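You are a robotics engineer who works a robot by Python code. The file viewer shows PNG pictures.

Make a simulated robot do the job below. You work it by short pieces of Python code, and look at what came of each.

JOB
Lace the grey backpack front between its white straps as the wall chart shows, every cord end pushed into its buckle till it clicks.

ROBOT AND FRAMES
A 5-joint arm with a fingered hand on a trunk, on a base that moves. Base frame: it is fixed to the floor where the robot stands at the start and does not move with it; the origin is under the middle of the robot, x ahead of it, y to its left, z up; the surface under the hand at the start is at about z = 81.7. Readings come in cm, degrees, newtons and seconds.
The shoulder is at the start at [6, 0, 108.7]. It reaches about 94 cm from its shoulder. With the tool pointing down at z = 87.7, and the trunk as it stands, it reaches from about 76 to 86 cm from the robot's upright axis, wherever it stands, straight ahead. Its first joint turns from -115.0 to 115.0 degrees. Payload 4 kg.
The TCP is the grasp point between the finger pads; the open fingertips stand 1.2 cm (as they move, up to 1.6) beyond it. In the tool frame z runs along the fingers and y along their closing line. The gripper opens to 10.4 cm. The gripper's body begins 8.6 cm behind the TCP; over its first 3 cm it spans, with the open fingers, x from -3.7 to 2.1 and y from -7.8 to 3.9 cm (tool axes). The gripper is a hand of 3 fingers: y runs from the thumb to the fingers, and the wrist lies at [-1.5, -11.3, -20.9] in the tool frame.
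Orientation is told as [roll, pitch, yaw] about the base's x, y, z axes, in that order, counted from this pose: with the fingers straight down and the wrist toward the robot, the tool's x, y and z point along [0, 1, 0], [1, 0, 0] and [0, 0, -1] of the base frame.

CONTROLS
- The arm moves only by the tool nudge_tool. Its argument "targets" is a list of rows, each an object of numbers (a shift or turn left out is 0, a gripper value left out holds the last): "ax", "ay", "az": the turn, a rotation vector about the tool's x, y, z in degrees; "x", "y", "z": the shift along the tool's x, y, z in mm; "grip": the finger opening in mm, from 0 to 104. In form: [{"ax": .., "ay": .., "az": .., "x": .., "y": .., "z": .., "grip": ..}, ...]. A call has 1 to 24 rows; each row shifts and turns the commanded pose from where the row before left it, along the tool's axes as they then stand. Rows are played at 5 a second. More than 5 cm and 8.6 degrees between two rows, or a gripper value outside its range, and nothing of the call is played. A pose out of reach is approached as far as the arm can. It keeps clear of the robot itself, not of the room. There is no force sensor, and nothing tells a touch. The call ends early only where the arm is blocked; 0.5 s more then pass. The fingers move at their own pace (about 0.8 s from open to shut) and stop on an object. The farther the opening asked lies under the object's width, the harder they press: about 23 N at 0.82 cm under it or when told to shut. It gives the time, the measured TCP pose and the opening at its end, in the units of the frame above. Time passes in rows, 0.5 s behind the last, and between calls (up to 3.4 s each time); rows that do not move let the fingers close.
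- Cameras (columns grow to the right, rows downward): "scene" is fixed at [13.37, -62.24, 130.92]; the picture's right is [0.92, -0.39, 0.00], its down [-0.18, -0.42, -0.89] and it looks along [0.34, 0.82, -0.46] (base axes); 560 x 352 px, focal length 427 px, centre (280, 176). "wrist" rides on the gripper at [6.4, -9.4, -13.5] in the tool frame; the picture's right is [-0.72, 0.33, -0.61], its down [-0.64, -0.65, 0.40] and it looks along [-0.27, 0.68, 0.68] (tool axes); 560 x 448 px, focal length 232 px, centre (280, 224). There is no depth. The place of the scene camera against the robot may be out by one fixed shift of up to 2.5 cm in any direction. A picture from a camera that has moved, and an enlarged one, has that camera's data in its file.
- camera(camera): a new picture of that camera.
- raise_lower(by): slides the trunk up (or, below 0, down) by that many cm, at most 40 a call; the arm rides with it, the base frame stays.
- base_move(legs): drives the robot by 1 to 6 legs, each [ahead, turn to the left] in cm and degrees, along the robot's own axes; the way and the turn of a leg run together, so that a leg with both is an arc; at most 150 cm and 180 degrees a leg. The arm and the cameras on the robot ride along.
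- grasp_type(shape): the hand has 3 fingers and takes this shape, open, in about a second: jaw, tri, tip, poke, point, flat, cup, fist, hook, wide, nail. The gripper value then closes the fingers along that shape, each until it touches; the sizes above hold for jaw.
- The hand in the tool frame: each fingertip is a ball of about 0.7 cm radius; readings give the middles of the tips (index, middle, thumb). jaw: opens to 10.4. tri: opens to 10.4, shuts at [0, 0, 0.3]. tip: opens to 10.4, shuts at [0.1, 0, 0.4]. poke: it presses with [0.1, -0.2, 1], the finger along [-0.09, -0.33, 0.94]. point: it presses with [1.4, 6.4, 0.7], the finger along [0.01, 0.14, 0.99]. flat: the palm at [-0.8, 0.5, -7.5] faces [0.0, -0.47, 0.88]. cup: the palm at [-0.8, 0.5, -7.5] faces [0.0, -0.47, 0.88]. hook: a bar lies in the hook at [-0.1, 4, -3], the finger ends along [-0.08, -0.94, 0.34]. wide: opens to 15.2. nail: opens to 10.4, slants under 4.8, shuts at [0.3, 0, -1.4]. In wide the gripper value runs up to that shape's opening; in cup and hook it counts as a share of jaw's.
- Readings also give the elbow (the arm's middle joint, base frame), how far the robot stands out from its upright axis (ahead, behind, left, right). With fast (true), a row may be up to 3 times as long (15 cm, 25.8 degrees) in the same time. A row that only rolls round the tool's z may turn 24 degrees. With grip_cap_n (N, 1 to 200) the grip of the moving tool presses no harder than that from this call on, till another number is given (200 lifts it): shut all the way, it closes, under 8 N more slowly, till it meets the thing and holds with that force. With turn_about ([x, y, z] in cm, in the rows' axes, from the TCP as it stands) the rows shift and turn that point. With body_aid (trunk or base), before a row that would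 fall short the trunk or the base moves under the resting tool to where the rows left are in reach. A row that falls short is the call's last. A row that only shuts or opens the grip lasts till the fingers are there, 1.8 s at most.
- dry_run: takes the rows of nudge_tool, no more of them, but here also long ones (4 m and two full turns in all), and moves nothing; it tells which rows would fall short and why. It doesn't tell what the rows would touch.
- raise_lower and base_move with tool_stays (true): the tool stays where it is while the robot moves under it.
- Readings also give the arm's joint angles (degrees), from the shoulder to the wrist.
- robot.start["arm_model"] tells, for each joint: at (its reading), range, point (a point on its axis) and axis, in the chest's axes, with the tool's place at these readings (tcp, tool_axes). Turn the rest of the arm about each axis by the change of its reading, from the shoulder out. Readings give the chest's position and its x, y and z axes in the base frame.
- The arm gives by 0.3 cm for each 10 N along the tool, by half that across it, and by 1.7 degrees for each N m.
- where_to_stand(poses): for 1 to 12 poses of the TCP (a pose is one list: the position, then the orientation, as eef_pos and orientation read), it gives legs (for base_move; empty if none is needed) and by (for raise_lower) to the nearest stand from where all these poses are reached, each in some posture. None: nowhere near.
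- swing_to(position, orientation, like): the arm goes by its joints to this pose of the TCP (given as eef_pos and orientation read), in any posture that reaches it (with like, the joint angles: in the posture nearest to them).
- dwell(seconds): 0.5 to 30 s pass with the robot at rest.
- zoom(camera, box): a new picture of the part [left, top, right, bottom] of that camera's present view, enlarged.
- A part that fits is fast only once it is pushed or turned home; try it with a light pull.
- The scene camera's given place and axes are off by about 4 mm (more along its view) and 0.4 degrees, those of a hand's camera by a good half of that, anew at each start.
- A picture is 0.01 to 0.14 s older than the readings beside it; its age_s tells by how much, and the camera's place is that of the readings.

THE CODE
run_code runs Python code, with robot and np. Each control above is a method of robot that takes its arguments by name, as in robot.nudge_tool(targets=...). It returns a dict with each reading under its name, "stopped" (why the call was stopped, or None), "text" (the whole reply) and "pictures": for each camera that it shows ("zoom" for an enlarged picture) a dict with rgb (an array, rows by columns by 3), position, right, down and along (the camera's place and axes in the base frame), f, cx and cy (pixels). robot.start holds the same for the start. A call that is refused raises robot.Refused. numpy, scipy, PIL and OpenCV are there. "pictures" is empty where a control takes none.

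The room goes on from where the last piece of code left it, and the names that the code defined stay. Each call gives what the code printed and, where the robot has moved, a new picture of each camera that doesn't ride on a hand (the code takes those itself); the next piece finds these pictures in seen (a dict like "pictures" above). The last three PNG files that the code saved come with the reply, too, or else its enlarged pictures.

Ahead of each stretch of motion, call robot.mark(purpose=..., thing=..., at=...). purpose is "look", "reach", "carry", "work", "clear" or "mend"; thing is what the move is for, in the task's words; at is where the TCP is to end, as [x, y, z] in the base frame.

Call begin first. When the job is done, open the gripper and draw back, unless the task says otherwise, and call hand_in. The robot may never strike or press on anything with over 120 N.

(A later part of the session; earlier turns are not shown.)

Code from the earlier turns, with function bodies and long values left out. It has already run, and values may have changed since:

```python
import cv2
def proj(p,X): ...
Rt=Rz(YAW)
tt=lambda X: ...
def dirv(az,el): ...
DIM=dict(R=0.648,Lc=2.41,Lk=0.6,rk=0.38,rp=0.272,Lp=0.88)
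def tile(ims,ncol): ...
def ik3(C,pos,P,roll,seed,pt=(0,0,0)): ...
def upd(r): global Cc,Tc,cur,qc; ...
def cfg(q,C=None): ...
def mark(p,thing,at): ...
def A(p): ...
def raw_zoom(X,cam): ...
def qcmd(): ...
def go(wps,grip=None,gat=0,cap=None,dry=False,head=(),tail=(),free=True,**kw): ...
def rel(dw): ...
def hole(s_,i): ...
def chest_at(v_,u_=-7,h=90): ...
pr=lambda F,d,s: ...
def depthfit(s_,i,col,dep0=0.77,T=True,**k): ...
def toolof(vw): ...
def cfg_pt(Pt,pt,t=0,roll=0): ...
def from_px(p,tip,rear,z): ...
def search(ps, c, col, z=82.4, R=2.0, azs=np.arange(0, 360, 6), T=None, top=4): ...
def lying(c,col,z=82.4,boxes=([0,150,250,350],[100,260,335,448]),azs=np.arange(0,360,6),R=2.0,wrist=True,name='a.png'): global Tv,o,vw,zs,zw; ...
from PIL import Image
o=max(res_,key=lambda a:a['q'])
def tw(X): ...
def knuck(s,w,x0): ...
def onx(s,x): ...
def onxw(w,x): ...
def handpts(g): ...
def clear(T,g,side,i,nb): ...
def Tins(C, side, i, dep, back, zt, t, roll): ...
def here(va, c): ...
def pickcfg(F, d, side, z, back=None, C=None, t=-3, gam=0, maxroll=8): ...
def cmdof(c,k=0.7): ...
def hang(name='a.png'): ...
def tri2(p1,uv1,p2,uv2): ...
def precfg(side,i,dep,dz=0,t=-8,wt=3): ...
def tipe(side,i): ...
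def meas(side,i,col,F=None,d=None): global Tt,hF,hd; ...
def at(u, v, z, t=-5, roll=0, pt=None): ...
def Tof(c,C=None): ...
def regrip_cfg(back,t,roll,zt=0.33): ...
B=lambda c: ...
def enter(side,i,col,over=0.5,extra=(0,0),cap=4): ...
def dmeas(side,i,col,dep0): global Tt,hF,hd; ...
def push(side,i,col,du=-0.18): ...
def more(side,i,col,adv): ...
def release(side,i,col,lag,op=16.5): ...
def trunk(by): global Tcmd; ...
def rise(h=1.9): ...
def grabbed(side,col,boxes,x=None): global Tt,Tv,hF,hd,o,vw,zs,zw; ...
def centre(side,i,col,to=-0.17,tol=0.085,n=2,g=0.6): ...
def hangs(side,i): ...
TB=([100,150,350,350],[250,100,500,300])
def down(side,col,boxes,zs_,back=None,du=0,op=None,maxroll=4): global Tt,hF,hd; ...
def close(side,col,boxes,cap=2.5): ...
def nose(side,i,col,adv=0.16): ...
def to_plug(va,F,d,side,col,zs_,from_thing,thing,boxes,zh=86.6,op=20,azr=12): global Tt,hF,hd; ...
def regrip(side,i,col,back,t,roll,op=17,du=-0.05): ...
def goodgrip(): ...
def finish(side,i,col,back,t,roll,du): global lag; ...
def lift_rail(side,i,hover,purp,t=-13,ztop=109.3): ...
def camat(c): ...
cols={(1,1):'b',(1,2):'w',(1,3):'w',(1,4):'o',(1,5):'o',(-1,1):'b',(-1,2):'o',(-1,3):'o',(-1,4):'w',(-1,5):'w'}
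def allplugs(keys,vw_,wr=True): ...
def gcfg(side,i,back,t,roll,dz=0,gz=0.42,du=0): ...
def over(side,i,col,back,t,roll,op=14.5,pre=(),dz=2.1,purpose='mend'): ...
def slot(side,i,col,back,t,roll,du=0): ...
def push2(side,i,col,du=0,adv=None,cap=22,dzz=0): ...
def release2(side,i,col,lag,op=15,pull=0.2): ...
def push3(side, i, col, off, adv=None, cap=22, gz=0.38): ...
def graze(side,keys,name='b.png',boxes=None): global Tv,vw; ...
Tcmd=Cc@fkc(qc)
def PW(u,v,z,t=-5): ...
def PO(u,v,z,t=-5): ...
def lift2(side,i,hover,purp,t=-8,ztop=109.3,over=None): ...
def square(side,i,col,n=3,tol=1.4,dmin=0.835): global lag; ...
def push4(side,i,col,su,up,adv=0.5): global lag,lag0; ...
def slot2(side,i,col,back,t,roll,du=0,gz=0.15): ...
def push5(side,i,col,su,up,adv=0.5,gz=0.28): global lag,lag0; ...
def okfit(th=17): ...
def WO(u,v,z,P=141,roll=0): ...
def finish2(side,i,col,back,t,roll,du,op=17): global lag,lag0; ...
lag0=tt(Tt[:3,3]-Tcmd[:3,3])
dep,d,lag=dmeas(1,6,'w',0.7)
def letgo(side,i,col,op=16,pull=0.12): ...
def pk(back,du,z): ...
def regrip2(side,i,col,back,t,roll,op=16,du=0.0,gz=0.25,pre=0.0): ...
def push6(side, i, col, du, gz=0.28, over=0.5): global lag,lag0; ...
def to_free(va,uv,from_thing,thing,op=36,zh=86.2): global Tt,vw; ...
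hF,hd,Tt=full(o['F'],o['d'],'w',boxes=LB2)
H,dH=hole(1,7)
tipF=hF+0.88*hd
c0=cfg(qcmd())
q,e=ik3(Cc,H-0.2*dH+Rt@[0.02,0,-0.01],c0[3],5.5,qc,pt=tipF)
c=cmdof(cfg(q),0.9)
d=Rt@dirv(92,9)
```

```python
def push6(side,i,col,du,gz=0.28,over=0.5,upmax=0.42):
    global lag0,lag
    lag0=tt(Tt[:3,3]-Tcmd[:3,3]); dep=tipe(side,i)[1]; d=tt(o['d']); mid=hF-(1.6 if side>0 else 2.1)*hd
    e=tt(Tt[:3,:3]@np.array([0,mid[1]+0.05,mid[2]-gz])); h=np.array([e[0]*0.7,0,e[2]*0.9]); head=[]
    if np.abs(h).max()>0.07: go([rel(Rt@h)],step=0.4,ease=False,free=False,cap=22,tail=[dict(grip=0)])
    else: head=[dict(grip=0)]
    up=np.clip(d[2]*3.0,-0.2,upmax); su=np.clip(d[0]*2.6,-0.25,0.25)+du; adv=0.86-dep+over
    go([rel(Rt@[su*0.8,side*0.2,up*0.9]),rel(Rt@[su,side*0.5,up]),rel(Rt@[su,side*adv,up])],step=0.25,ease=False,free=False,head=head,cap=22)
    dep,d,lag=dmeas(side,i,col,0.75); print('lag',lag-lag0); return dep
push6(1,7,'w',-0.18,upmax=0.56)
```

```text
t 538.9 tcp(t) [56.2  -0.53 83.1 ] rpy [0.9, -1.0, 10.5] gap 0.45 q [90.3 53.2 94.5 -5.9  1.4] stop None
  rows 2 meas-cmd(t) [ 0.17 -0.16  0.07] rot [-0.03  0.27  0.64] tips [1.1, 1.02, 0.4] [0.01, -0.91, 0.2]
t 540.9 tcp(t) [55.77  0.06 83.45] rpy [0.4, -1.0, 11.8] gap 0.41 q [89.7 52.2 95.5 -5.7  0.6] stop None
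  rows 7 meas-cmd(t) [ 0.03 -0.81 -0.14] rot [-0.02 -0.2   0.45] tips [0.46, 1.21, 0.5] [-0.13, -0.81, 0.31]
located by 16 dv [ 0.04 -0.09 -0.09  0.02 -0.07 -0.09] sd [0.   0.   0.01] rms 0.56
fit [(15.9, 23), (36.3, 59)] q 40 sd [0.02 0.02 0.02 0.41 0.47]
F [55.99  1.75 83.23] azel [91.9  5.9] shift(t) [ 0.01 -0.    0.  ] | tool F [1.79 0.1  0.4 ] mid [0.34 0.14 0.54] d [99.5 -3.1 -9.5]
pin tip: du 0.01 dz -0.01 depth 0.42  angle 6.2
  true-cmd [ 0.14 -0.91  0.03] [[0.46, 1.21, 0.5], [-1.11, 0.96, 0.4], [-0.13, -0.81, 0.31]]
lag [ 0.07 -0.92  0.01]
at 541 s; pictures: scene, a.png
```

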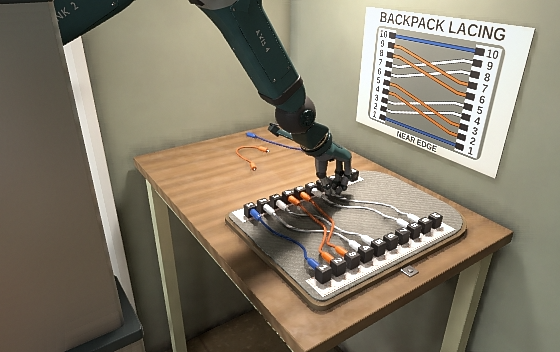

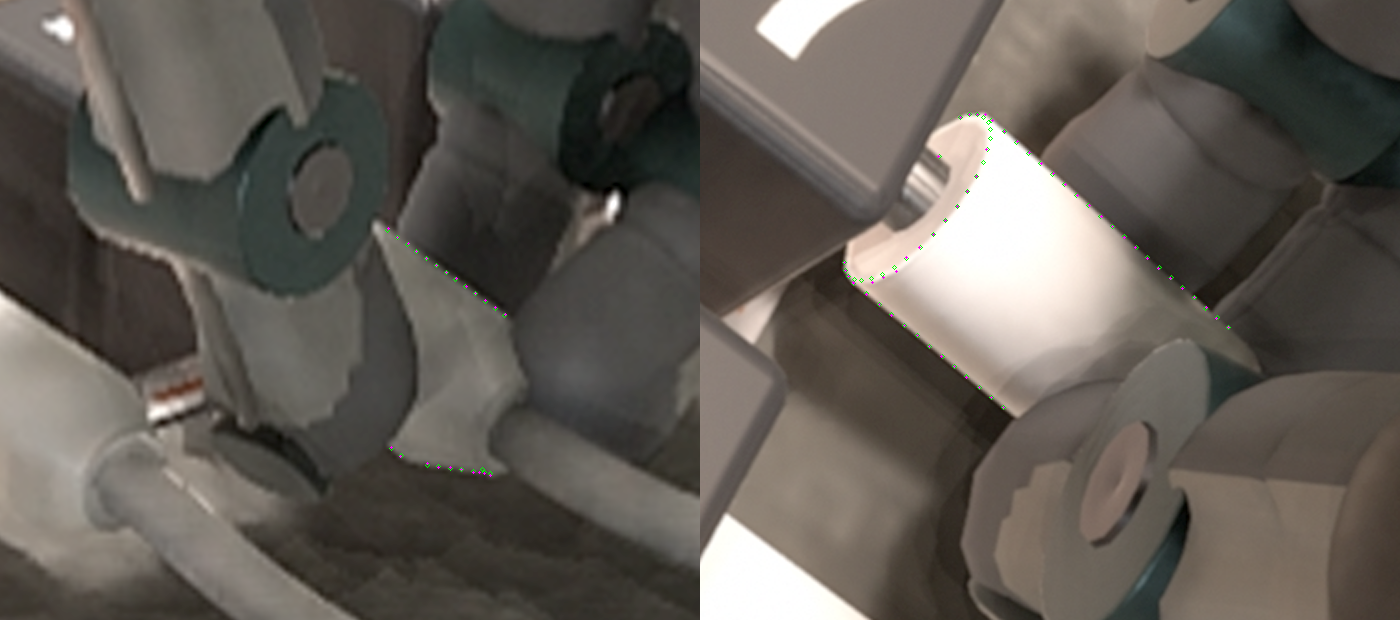

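```python
go([rel(Rt@[-0.06,-0.3,0.2]),rel(Rt@[-0.1,-0.25,0.33])],step=0.25,ease=False,free=False)
dep,d,lag=dmeas(1,7,'w',0.7); print('lag',lag-lag0)
```

```text
t 541.8 tcp(t) [55.74  0.17 83.72] rpy [0.3, -1.0, 12.0] gap 0.43 q [89.7 51.8 95.8 -5.6  0.5] stop None
  rows 3 meas-cmd(t) [ 0.09 -0.43 -0.2 ] rot [-0.02 -0.39  0.09] tips [0.46, 1.21, 0.5] [-0.02, -0.93, 0.26]
located by 16 dv [-0.06 -0.04 -0.03 -0.   -0.06 -0.  ] sd [0.   0.   0.01] rms 0.51
fit [(16.8, 27), (22.0, 36)] q 29 sd [0.02 0.02 0.02 0.65 0.77]
F [55.97  2.01 83.29] azel [89.5  2.6] shift(t) [ 0.01 -0.    0.01] | tool F [1.86 0.19 0.54] mid [0.41 0.17 0.6 ] d [99.9  1.1 -3.9]
pin tip: du 0.02 dz 0.00 depth 0.69  angle 2.6
  true-cmd [ 0.13 -0.45 -0.11] [[0.46, 1.21, 0.5], [-1.05, 0.9, 0.44], [-0.02, -0.93, 0.26]]
lag [ 0.06 -0.46 -0.13]
at 542 s; pictures: scene, a.png
```

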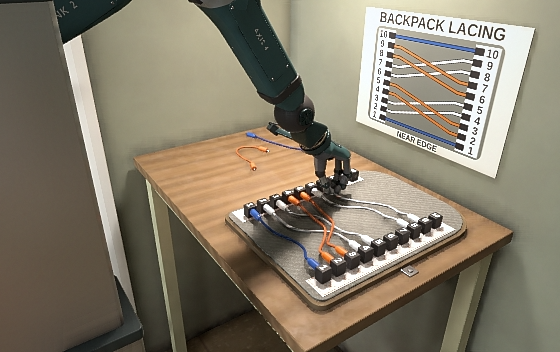

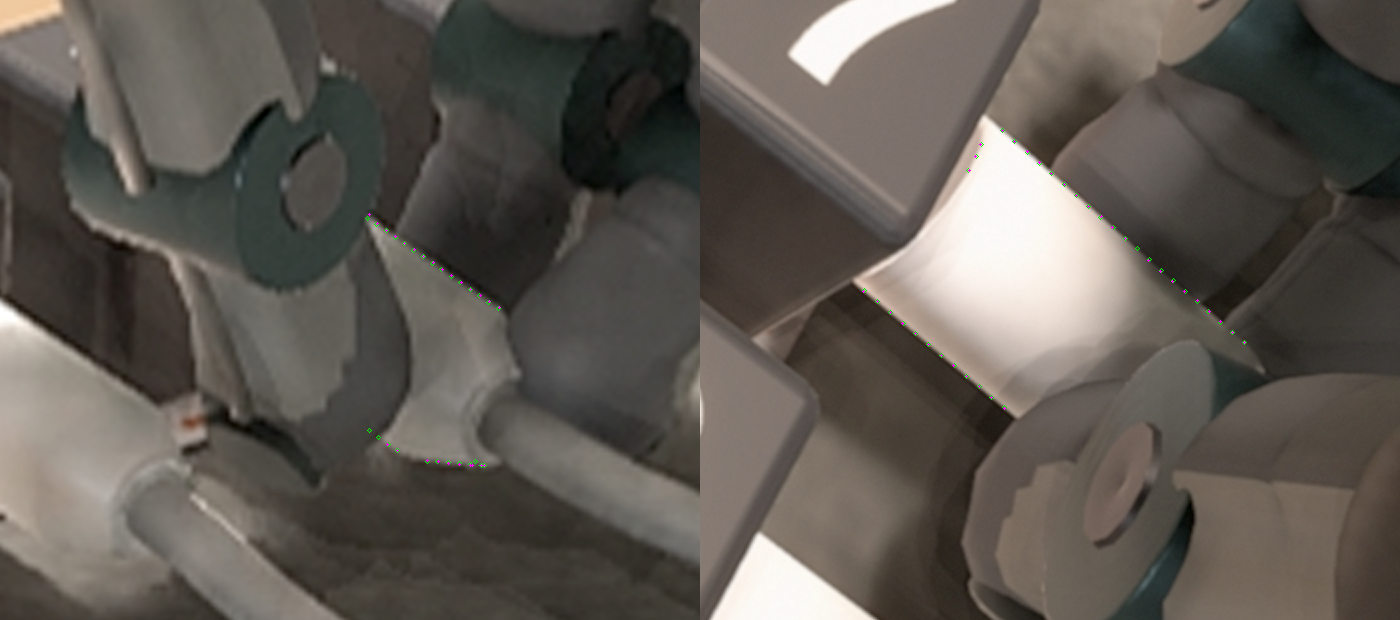

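```python
go([rel(Rt@[0,0.22,0.12])],step=0.25,ease=False,free=False)
dep,d,lag=dmeas(1,7,'w',0.83); print('lag',lag-lag0)
```

```text
t 542.4 tcp(t) [55.73  0.18 83.94] rpy [0.3, -0.9, 12.0] gap 0.43 q [89.6 51.7 95.8 -5.5  0.6] stop None
  rows 2 meas-cmd(t) [ 0.08 -0.65 -0.1 ] rot [ 0.08 -0.33  0.25] tips [0.46, 1.21, 0.5] [-0.02, -0.93, 0.26]
located by 16 dv [ 0.01 -0.   -0.01 -0.07 -0.02  0.02] sd [0.   0.   0.01] rms 0.44
fit [(15.1, 29), (18.3, 32)] q 24 sd [0.02 0.08 0.02 0.96 1.13]
F [55.95  2.02 83.33] azel [88.5 -0.5] shift(t) [ 0.01 -0.    0.01] | tool F [1.77 0.17 0.61] mid [0.32 0.12 0.59] d [99.9  3.   1.6]
pin tip: du 0.02 dz -0.01 depth 0.70  angle 1.6
  true-cmd [ 0.13 -0.58 -0.12] [[0.46, 1.21, 0.5], [-1.05, 0.9, 0.44], [-0.02, -0.93, 0.26]]
lag [ 0.06 -0.59 -0.14]
at 542 s; pictures: scene, a.png
```

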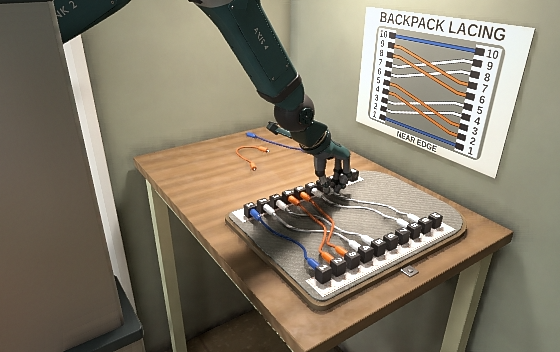

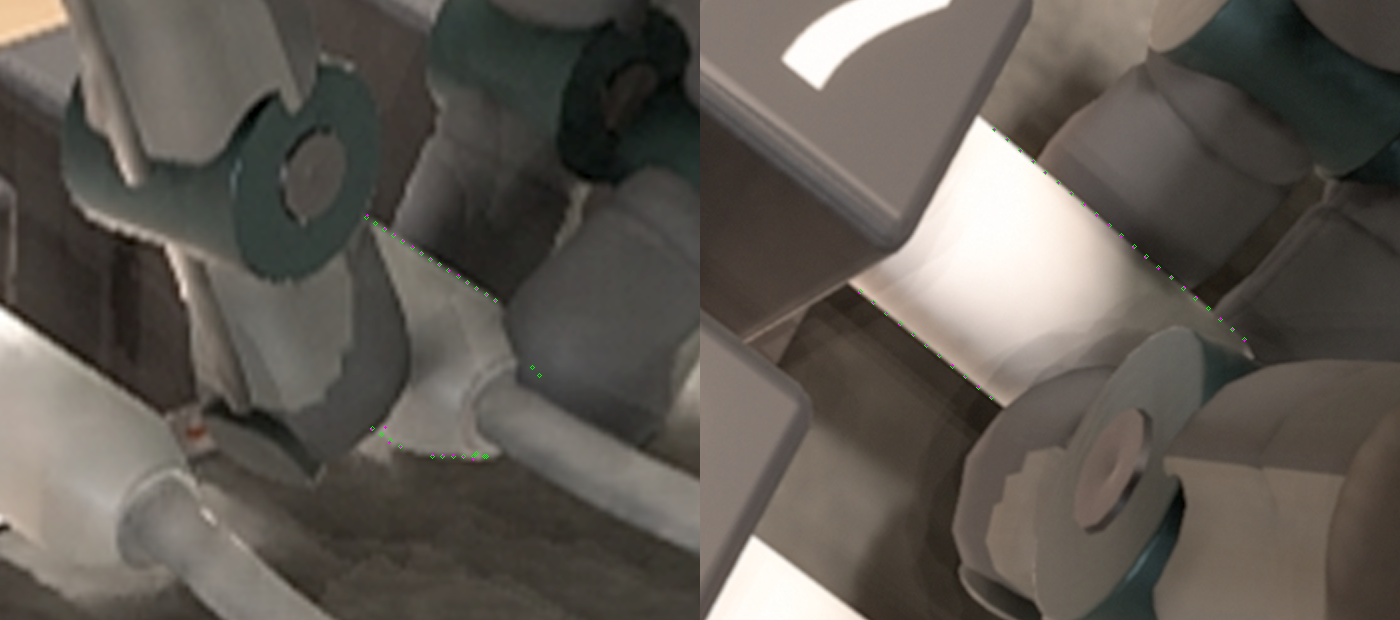

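```python
dep,d,lag=dmeas(1,7,'w',0.88)
```

```text
located by 16 dv [ 0.01 -0.   -0.01 -0.07 -0.02  0.02] sd [0.   0.   0.01] rms 0.44
fit [(16.2, 29), (18.4, 32)] q 25 sd [0.02 0.08 0.02 0.94 1.09]
F [55.95  2.02 83.33] azel [88.7 -0.2] shift(t) [ 0.01 -0.    0.01] | tool F [1.76 0.17 0.61] mid [0.31 0.13 0.59] d [100.    2.6   1. ]
pin tip: du 0.01 dz -0.00 depth 0.70  angle 1.4
  true-cmd [ 0.13 -0.58 -0.12] [[0.46, 1.21, 0.5], [-1.05, 0.9, 0.44], [-0.02, -0.93, 0.26]]
at 542 s; pictures: a.png
```

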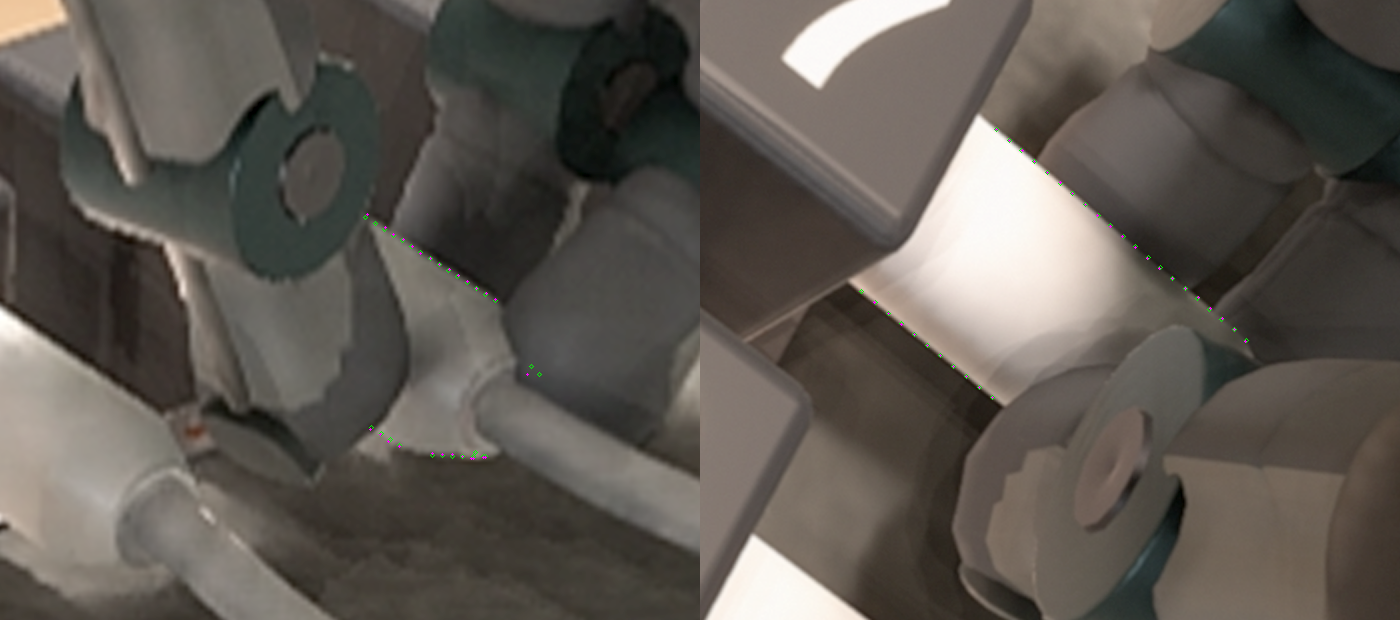

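```python
H7,dH=hole(1,7); H6,_=hole(1,6)
z=raw_zoom((H7+H6)/2-2.4*dH,'scene'); p=A(z)
im=cv2.resize(z['rgb'],None,fx=2,fy=2,interpolation=cv2.INTER_CUBIC).copy()
print(z['rgb'].shape,DIM)
for H in (H6,H7):
    for s,R in ((2.41,0.65),(3.01,DIM.get('Rc',0.33))):
        for a in np.linspace(0,2*np.pi,24,endpoint=False):
            X=H-(s+0.02)*dH+Rt@[R*np.cos(a)+0.02,0,R*np.sin(a)-0.02]; uv=proj(p,X)*2+0.5
            cv2.circle(im,(int(round(uv[0])),int(round(uv[1]))),1,(0,255,0),-1)
Image.fromarray(im).save('b.png')
```

```text
(352, 560, 3) {'R': 0.648, 'Lc': 2.41, 'Lk': 0.6, 'rk': 0.38, 'rp': 0.272, 'Lp': 0.88}
at 542 s; pictures: b.png
```

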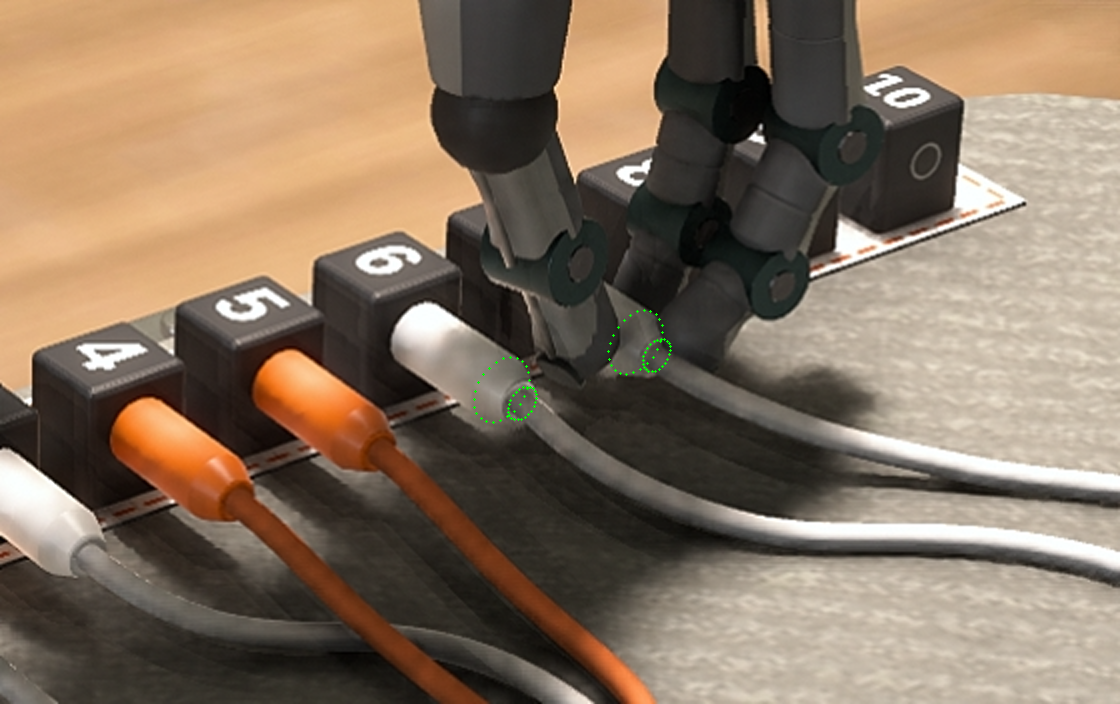

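```python
def tails(keys,name='b.png',k=8,n=3):
    ims=[];ims2=[]
    for (s_,i) in keys:
        H,dH=hole(s_,i); acc=0
        for _ in range(n):
            z=raw_zoom(H-2.4*dH,'scene'); acc=acc+z['rgb'].astype(float)/n
        p=A(z); c=proj(p,H-2.7*dH)
        M=np.array([[k,0,280-k*c[0]],[0,k,250-k*c[1]]]); im=cv2.warpAffine(acc,M,(560,500),flags=cv2.INTER_CUBIC)
        im=np.clip((im/255).clip(0,1)**0.8*300,0,255).astype(np.uint8); ims2.append(im.copy())
        for s,R in ((2.41,0.648),(3.01,0.38)):
            for a in np.linspace(0,2*np.pi,24,endpoint=False):
                X=H-(s+0.02)*dH+Rt@[R*np.cos(a)+0.02,0,R*np.sin(a)-0.02]; uv=M@np.r_[proj(p,X),1]
                cv2.circle(im,(int(round(uv[0])),int(round(uv[1]))),2,(0,255,0),-1)
        ims.append(im)
    Image.fromarray(tile(ims+ims2,len(keys))).save(name)
tails([(1,6),(1,7)])
```

```text
at 542 s; pictures: b.png
```

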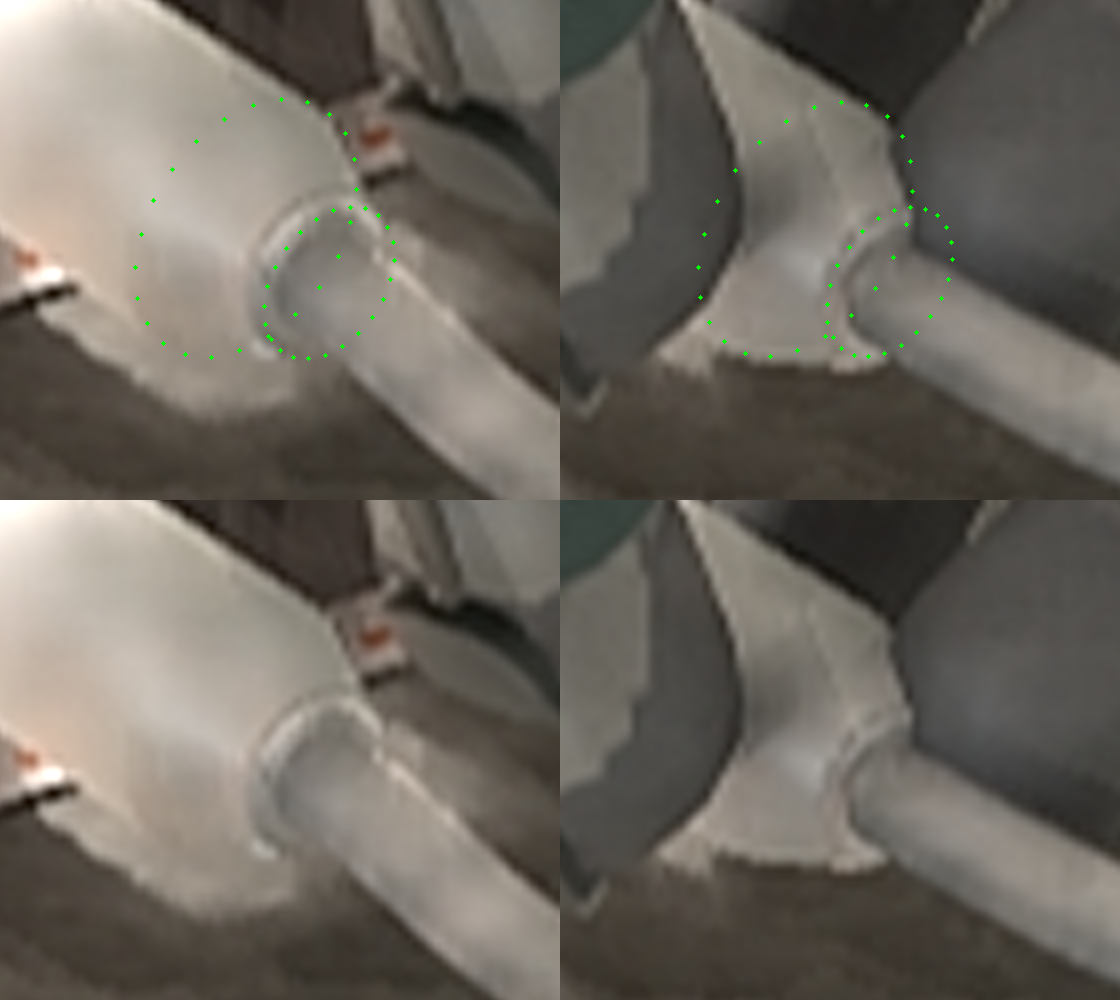

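```python
go([rel(Rt@[0.1,0.1,-0.04])],step=0.25,ease=False,free=False)
dep,d,lag=dmeas(1,7,'w',0.85); print('lag',lag-lag0); tails([(1,6),(1,7)])
```

```text
t 542.8 tcp(t) [55.73  0.26 83.95] rpy [0.3, -0.9, 12.1] gap 0.39 q [89.5 51.8 95.6 -5.3  0.6] stop None
  rows 1 meas-cmd(t) [-0.02 -0.67 -0.05] rot [ 0.08 -0.34  0.24] tips [0.46, 1.21, 0.5] [-0.02, -0.93, 0.26]
located by 16 dv [ 0.11 -0.   -0.07 -0.05  0.05 -0.08] sd [0.   0.   0.01] rms 0.55
fit [(14.8, 29), (16.7, 29)] q 23 sd [0.02 0.07 0.02 0.94 1.08]
F [55.95  2.09 83.33] azel [89.4 -0.4] shift(t) [ 0.01 -0.    0.  ] | tool F [1.76 0.12 0.6 ] mid [0.31 0.1  0.58] d [100.    1.4   1.4]
pin tip: du 0.01 dz -0.01 depth 0.77  angle 0.7
  true-cmd [ 0.09 -0.6  -0.09] [[0.46, 1.21, 0.5], [-1.05, 0.9, 0.44], [-0.02, -0.93, 0.26]]
lag [ 0.02 -0.61 -0.1 ]
at 543 s; pictures: scene, a.png, b.png
```

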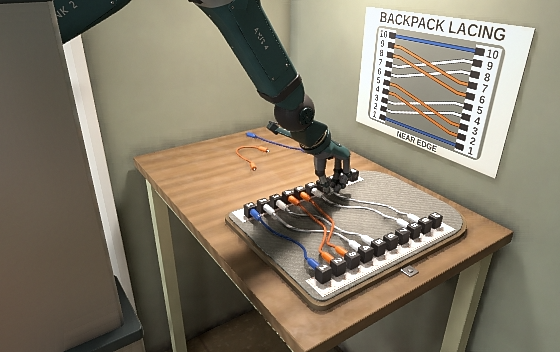

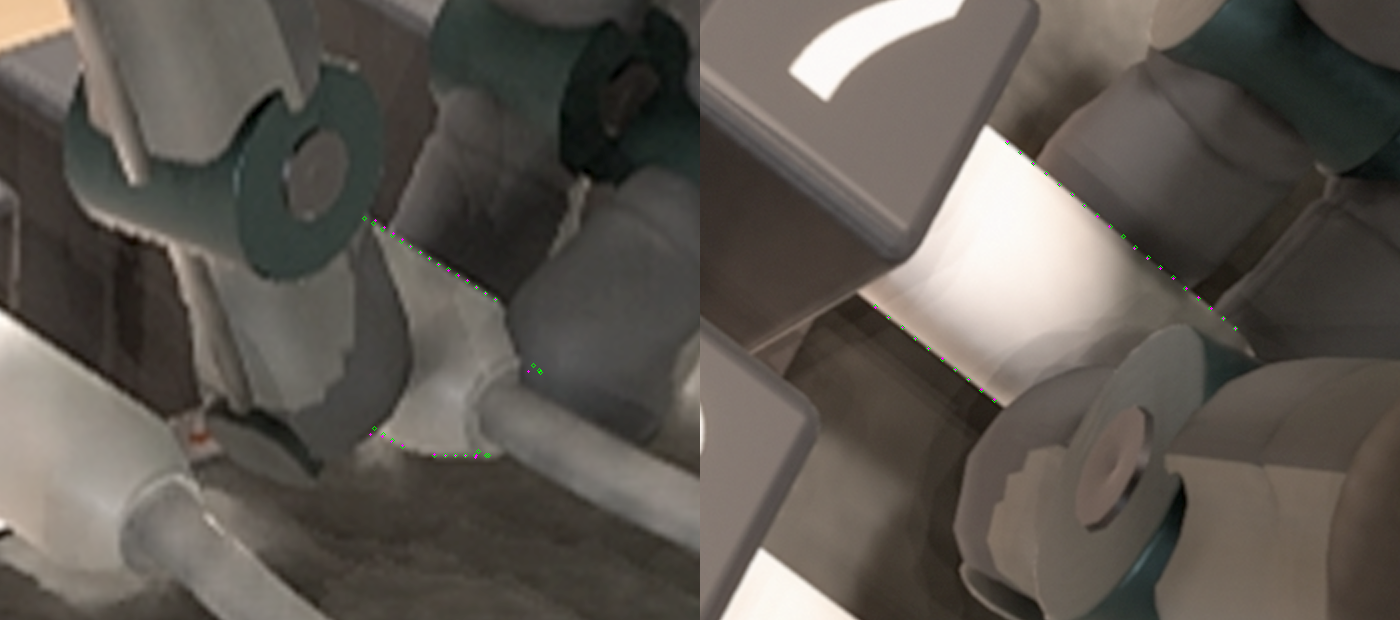

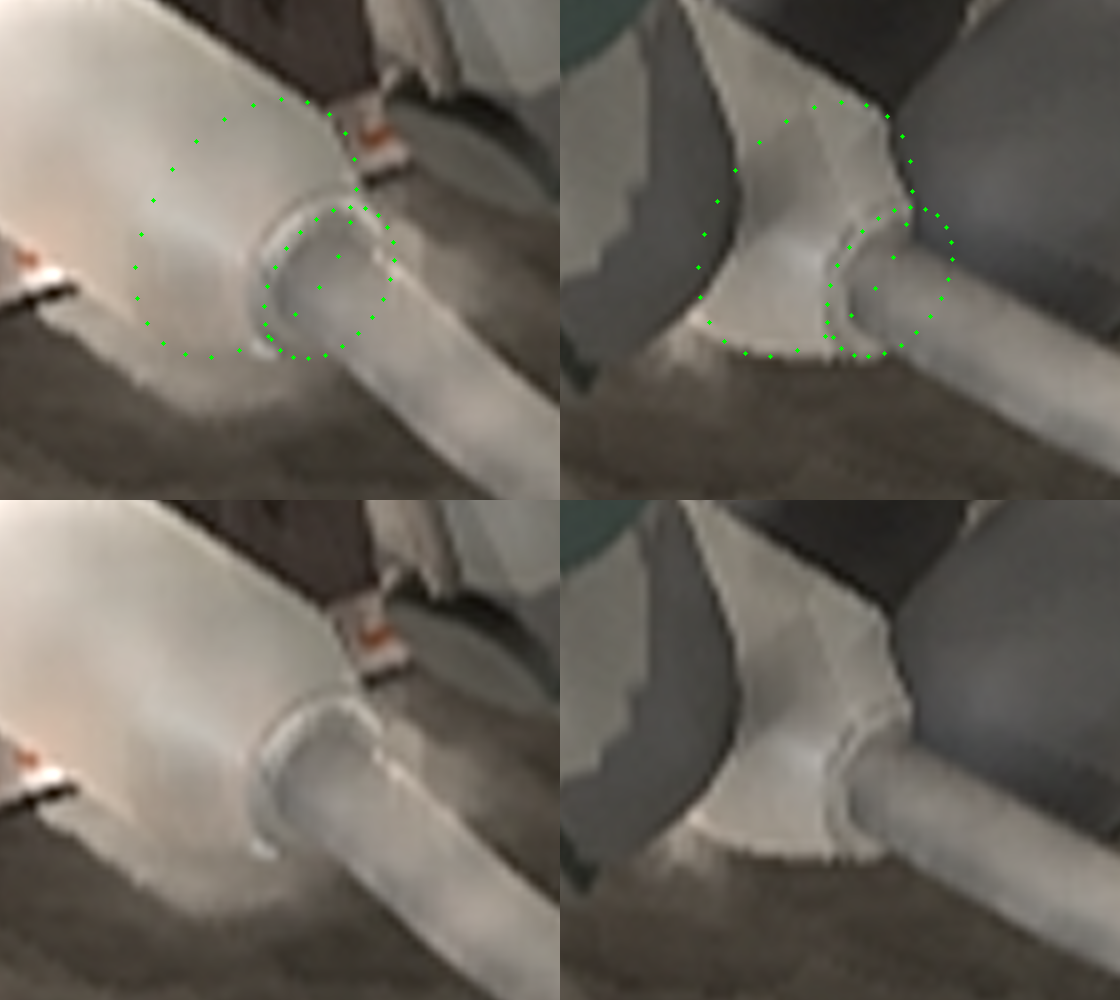

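```python
go([rel(Rt@[0.02,0.1,-0.02])],step=0.25,ease=False,free=False)
dep,d,lag=dmeas(1,7,'w',0.85); print('lag',lag-lag0); tails([(1,6),(1,7)])
```

```text
t 543.1 tcp(t) [55.73  0.27 83.95] rpy [0.4, -0.9, 12.1] gap 0.39 q [89.4 51.8 95.6 -5.4  0.7] stop None
  rows 1 meas-cmd(t) [-0.04 -0.75 -0.03] rot [ 0.08 -0.25  0.34] tips [0.46, 1.21, 0.5] [-0.02, -0.93, 0.26]
located by 16 dv [ 0.11  0.01 -0.08 -0.    0.05 -0.09] sd [0.   0.   0.01] rms 0.58
fit [(17.1, 29), (17.3, 30)] q 26 sd [0.02 0.07 0.02 0.89 1.02]
F [55.96  2.11 83.33] azel [89.9 -0.1] shift(t) [ 0.01 -0.    0.01] | tool F [1.76 0.11 0.61] mid [0.31 0.11 0.6 ] d [100.    0.5   0.9]
pin tip: du 0.01 dz -0.00 depth 0.79  angle 0.1
  true-cmd [ 0.07 -0.68 -0.06] [[0.46, 1.21, 0.5], [-1.05, 0.9, 0.44], [-0.02, -0.93, 0.26]]
lag [ 0.01 -0.69 -0.08]
at 543 s; pictures: scene, a.png, b.png
```

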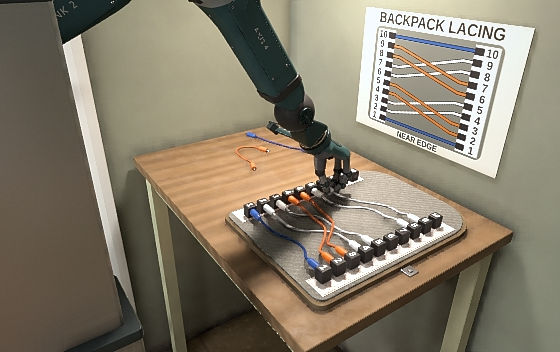

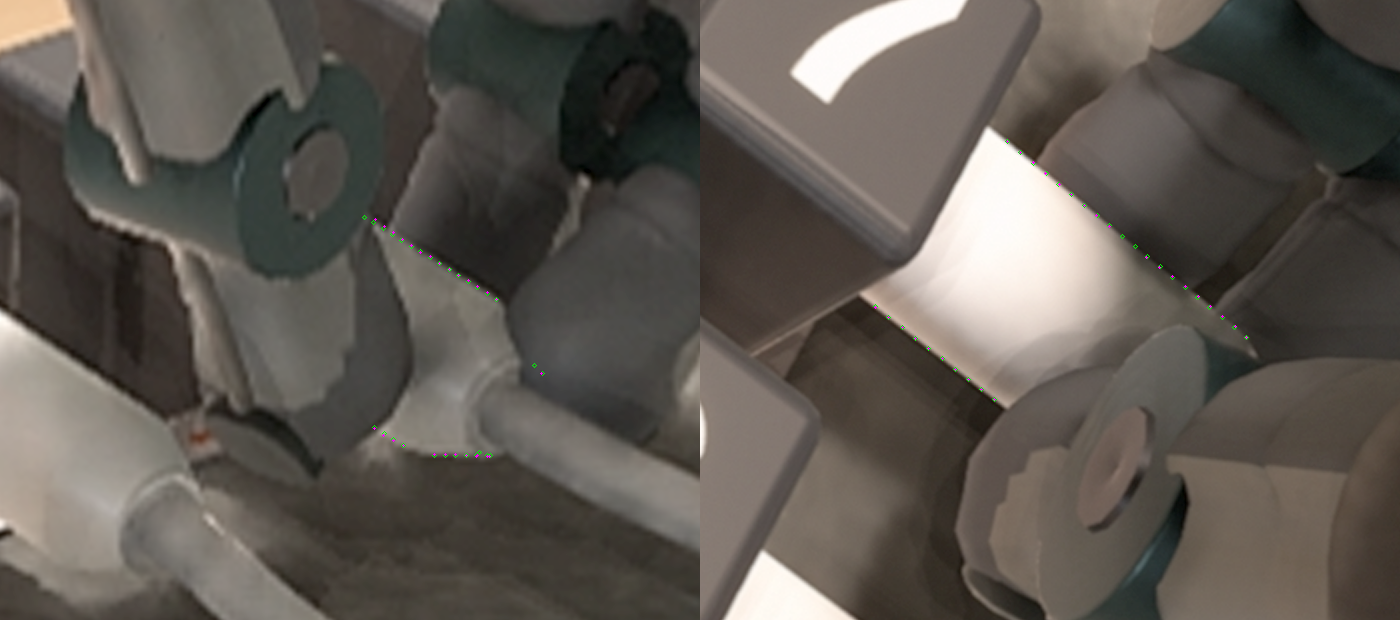

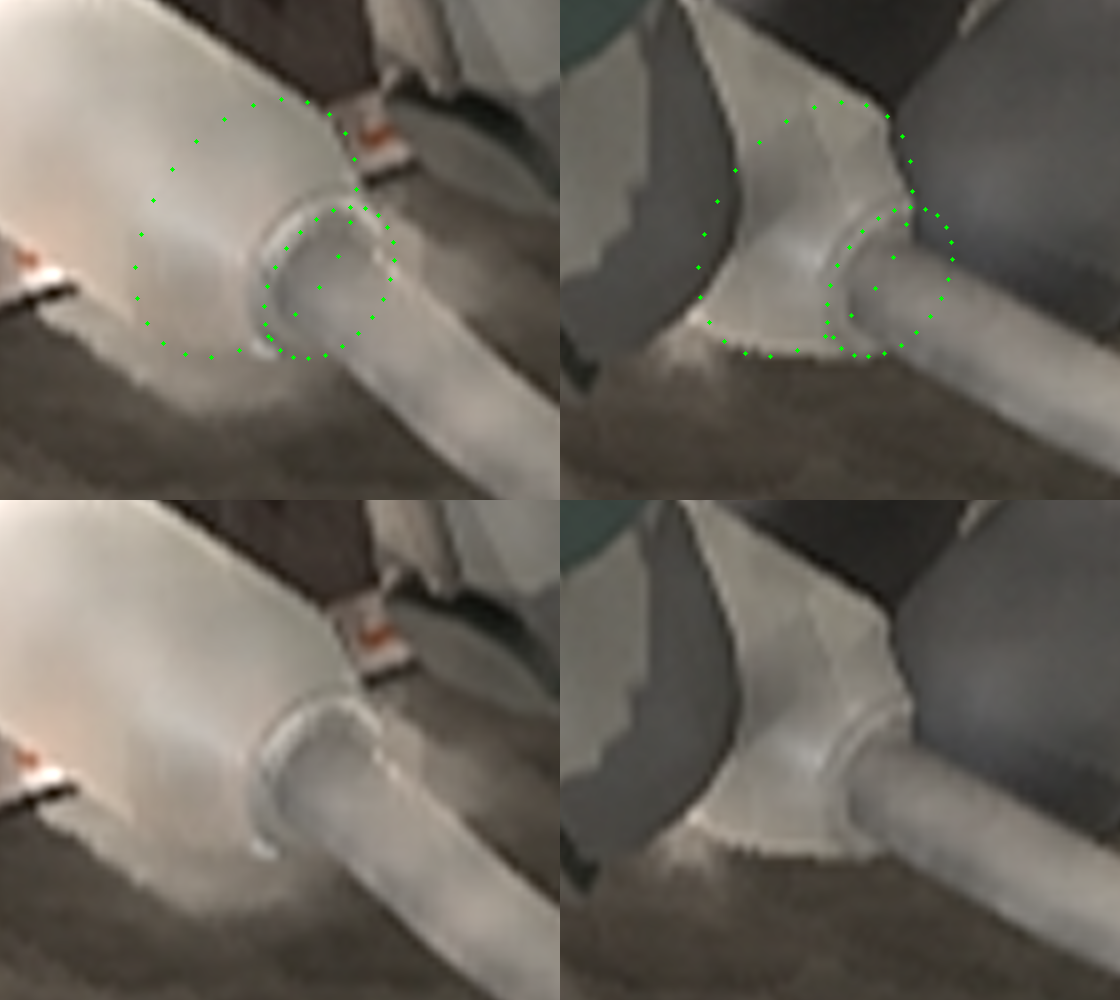

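```python
print(letgo(1,7,'w')); cols[(1,7)]='w'
```

```text
t 545.0 tcp(t) [55.81  0.15 83.93] rpy [0.6, -0.9, 11.6] gap 1.71 q [89.7 51.8 95.6 -5.3  0.9] stop None
  rows 4 meas-cmd(t) [-0.03 -0.06 -0.06] rot [ 0.08 -0.05  0.1 ] tips [0.64, 1.57, 0.36] [0.01, -1.57, 0.27]
located by 16 dv [ 0.07  0.03 -0.05 -0.01 -0.05 -0.08] sd [0.   0.   0.01] rms 0.54
fit [(23.5, 43), (28.6, 45)] q 39 sd [0.02 0.02 0.02 0.47 0.53]
F [55.96  2.15 83.33] azel [90.2  0.4] shift(t) [ 0.01 -0.    0.  ] | tool F [1.95 0.09 0.64] mid [0.5  0.1  0.64] d [100.   -0.7   0.3]
pin tip: du -0.00 dz 0.01 depth 0.83  angle 0.4
  true-cmd [ 0.   -0.02 -0.03] [[0.64, 1.57, 0.36], [-1.13, 1.56, 0.44], [0.01, -1.57, 0.27]]
(np.float64(0.8260590046398518), array([-0.  ,  1.  ,  0.01]), array([ 0.  , -0.02, -0.03]))
at 545 s; pictures: scene, a.png
```

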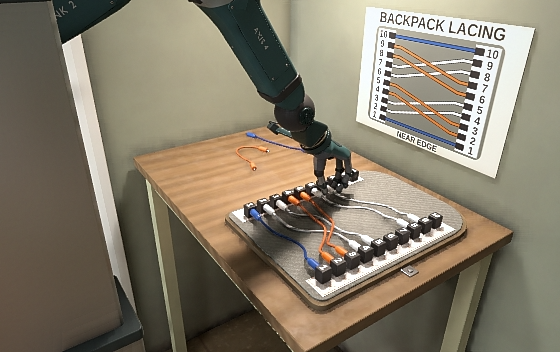

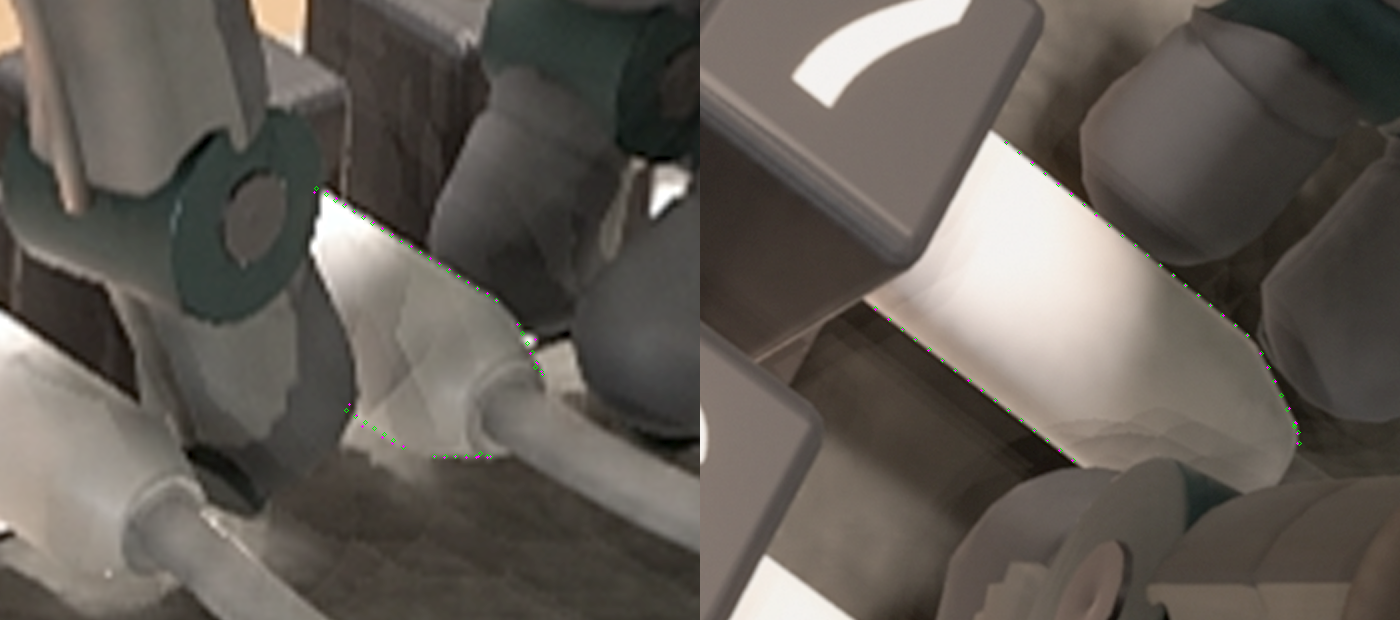

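```python
z=robot.zoom(camera='scene',box=[200,110,340,198])['pictures']['zoom']
Image.fromarray(cv2.resize(z['rgb'],None,fx=2,fy=2,interpolation=cv2.INTER_CUBIC)).save('a.png')
w=robot.camera(camera='wrist')['pictures']['wrist']; Image.fromarray(cv2.resize(w['rgb'],None,fx=2,fy=2,interpolation=cv2.INTER_CUBIC)).save('b.png')
```

```text
at 545 s; pictures: a.png, b.png
```

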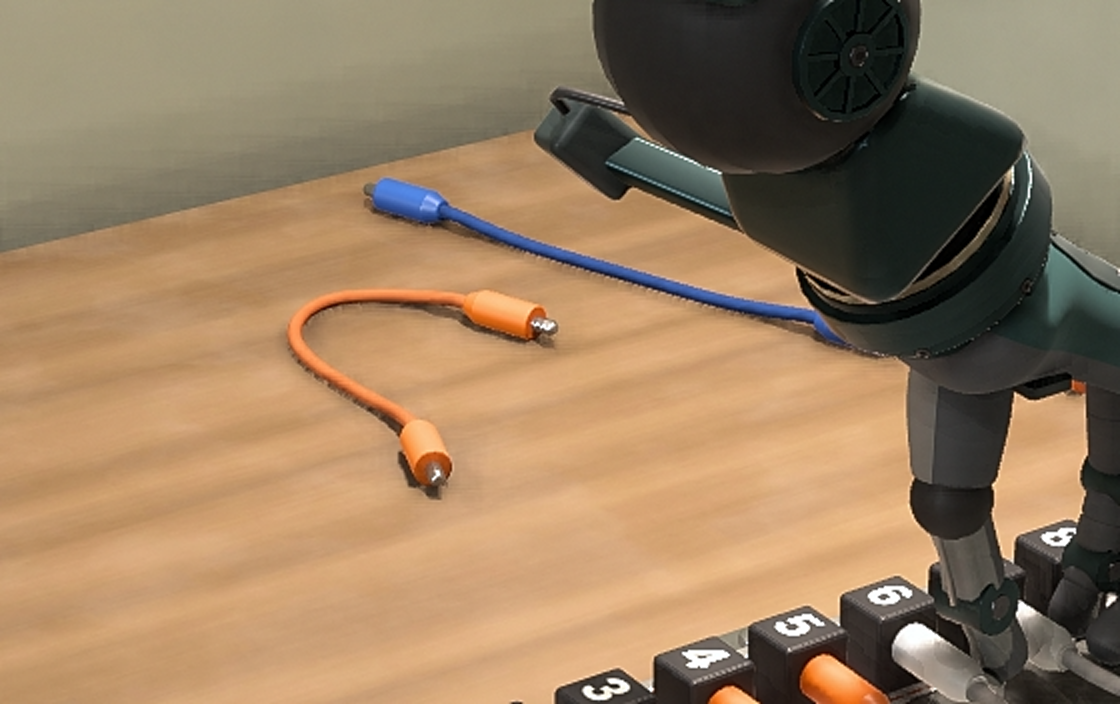

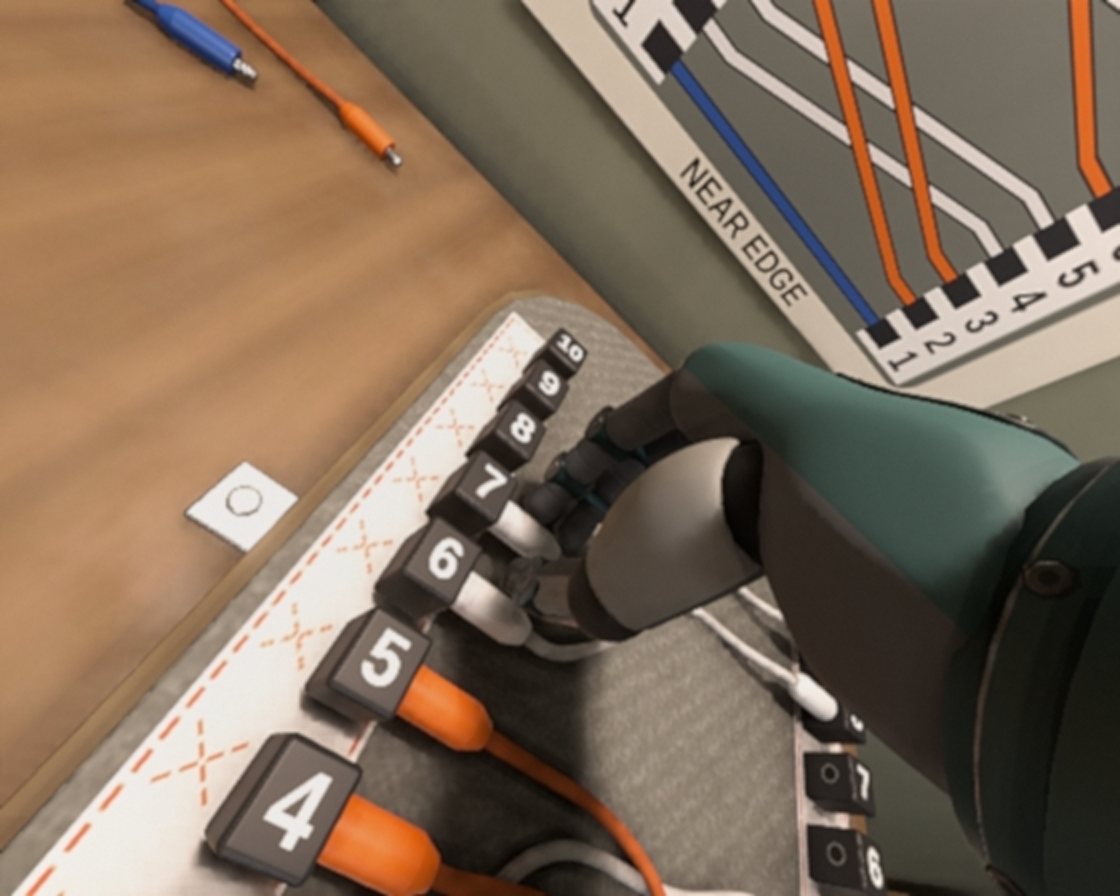

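```python
c=Rt@[59.0,32.9,80.62]
lying(c,'o',z=80.62,wrist=False,azs=np.arange(-95,-54,4),R=1.2)
Fo,do=o['F'].copy(),o['d'].copy()
for v in (6,8,10,11,12): 
    print(v,end=' '); pickcfg(Fo,do,-1,81.19,back=1.7,C=chest_at(v),maxroll=4)
```

```text
fit [(71.4, 117)]
F [59.26 31.94 80.63] azel [-68.3  -1.2] shift(t) [0. 0. 0.] | tool F [31.77  3.24  3.68] mid [33.11  2.7   3.66] d [-92.8  37.3   1.6]
6 pick roll 0 in-hand yaw 4.7 err 0.00
8 pick roll -1 in-hand yaw 5.5 err 0.00
10 pick roll -3 in-hand yaw 5.4 err 0.00
11 pick roll -4 in-hand yaw 5.3 err 0.00
12 pick roll -4 in-hand yaw 6.2 err 0.00
at 545 s; pictures: a.png
```

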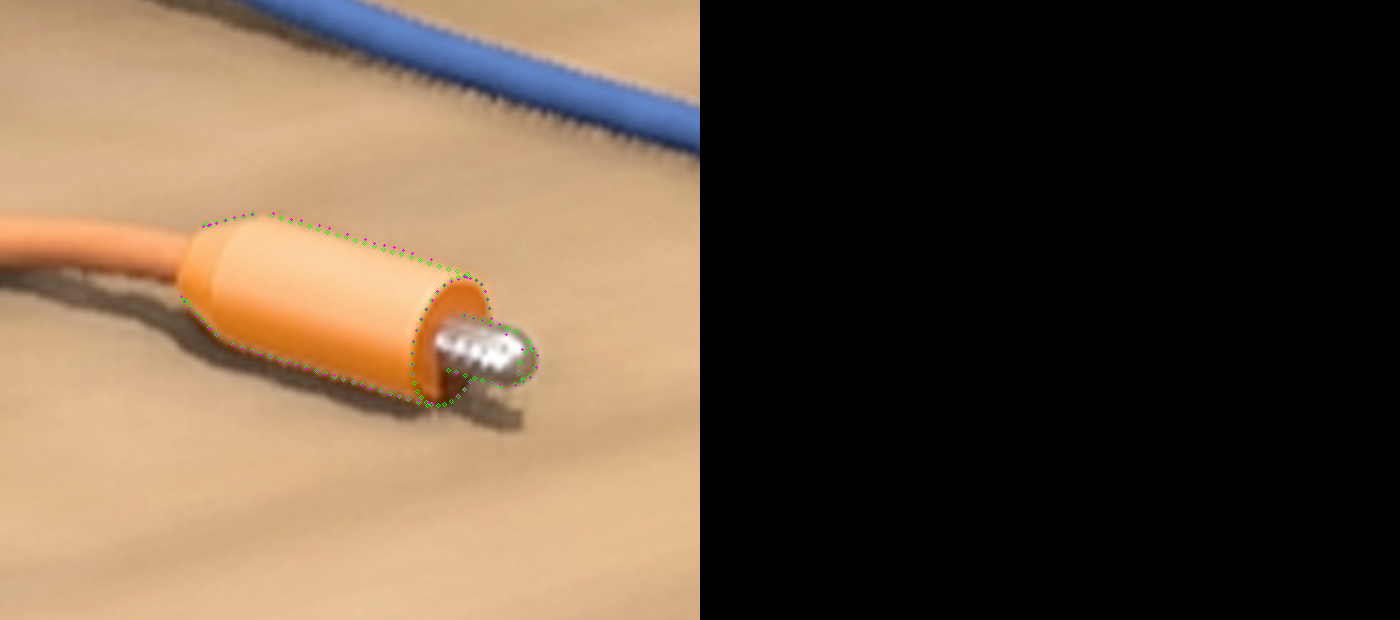

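```python
pickcfg(Fo,do,-1,81.19,back=1.7,C=chest_at(1),maxroll=4)
to_plug(1.0,Fo,do,-1,'o',81.19,'white cord end in left buckle 7','orange cord end for right buckle 6',TB)
```

```text
pick roll 0 in-hand yaw 0.8 err 0.00
pick roll 0 in-hand yaw 0.8 err 0.00
t 547.1 tcp(t) [58.47 24.63 86.58] rpy [0.0, -2.6, 32.6] gap 2.0 q [69.3 57.8 77.   5.6  0.2] stop None
  rows 9 meas-cmd(t) [ 0.08 -0.14 -0.01] rot [ 0.39 -0.02  0.27] tips [0.61, 1.67, 0.39] [0.06, -1.79, 0.31]
base [-7.19  0.97 89.96] asked 1.0 -0.2 meas-cmd [ 0.04 -0.09  0.03]
t 548.5 tcp(t) [58.47 33.3  86.55] rpy [0.2, -2.6, 32.3] gap 2.0 q [69.3 57.8 77.1  5.4  0.2] stop None
no features
fit [(65.6, 117), (59.9, 101)]
F [59.27 31.93 80.64] azel [-69.3  -0.5] shift(t) [-0.11  0.03 -0.12] | tool F [-1.66 -0.21  5.87] mid [-0.21 -0.21  5.86] d [-100.     0.6    0.6]
at 548 s; pictures: scene, a.png
```

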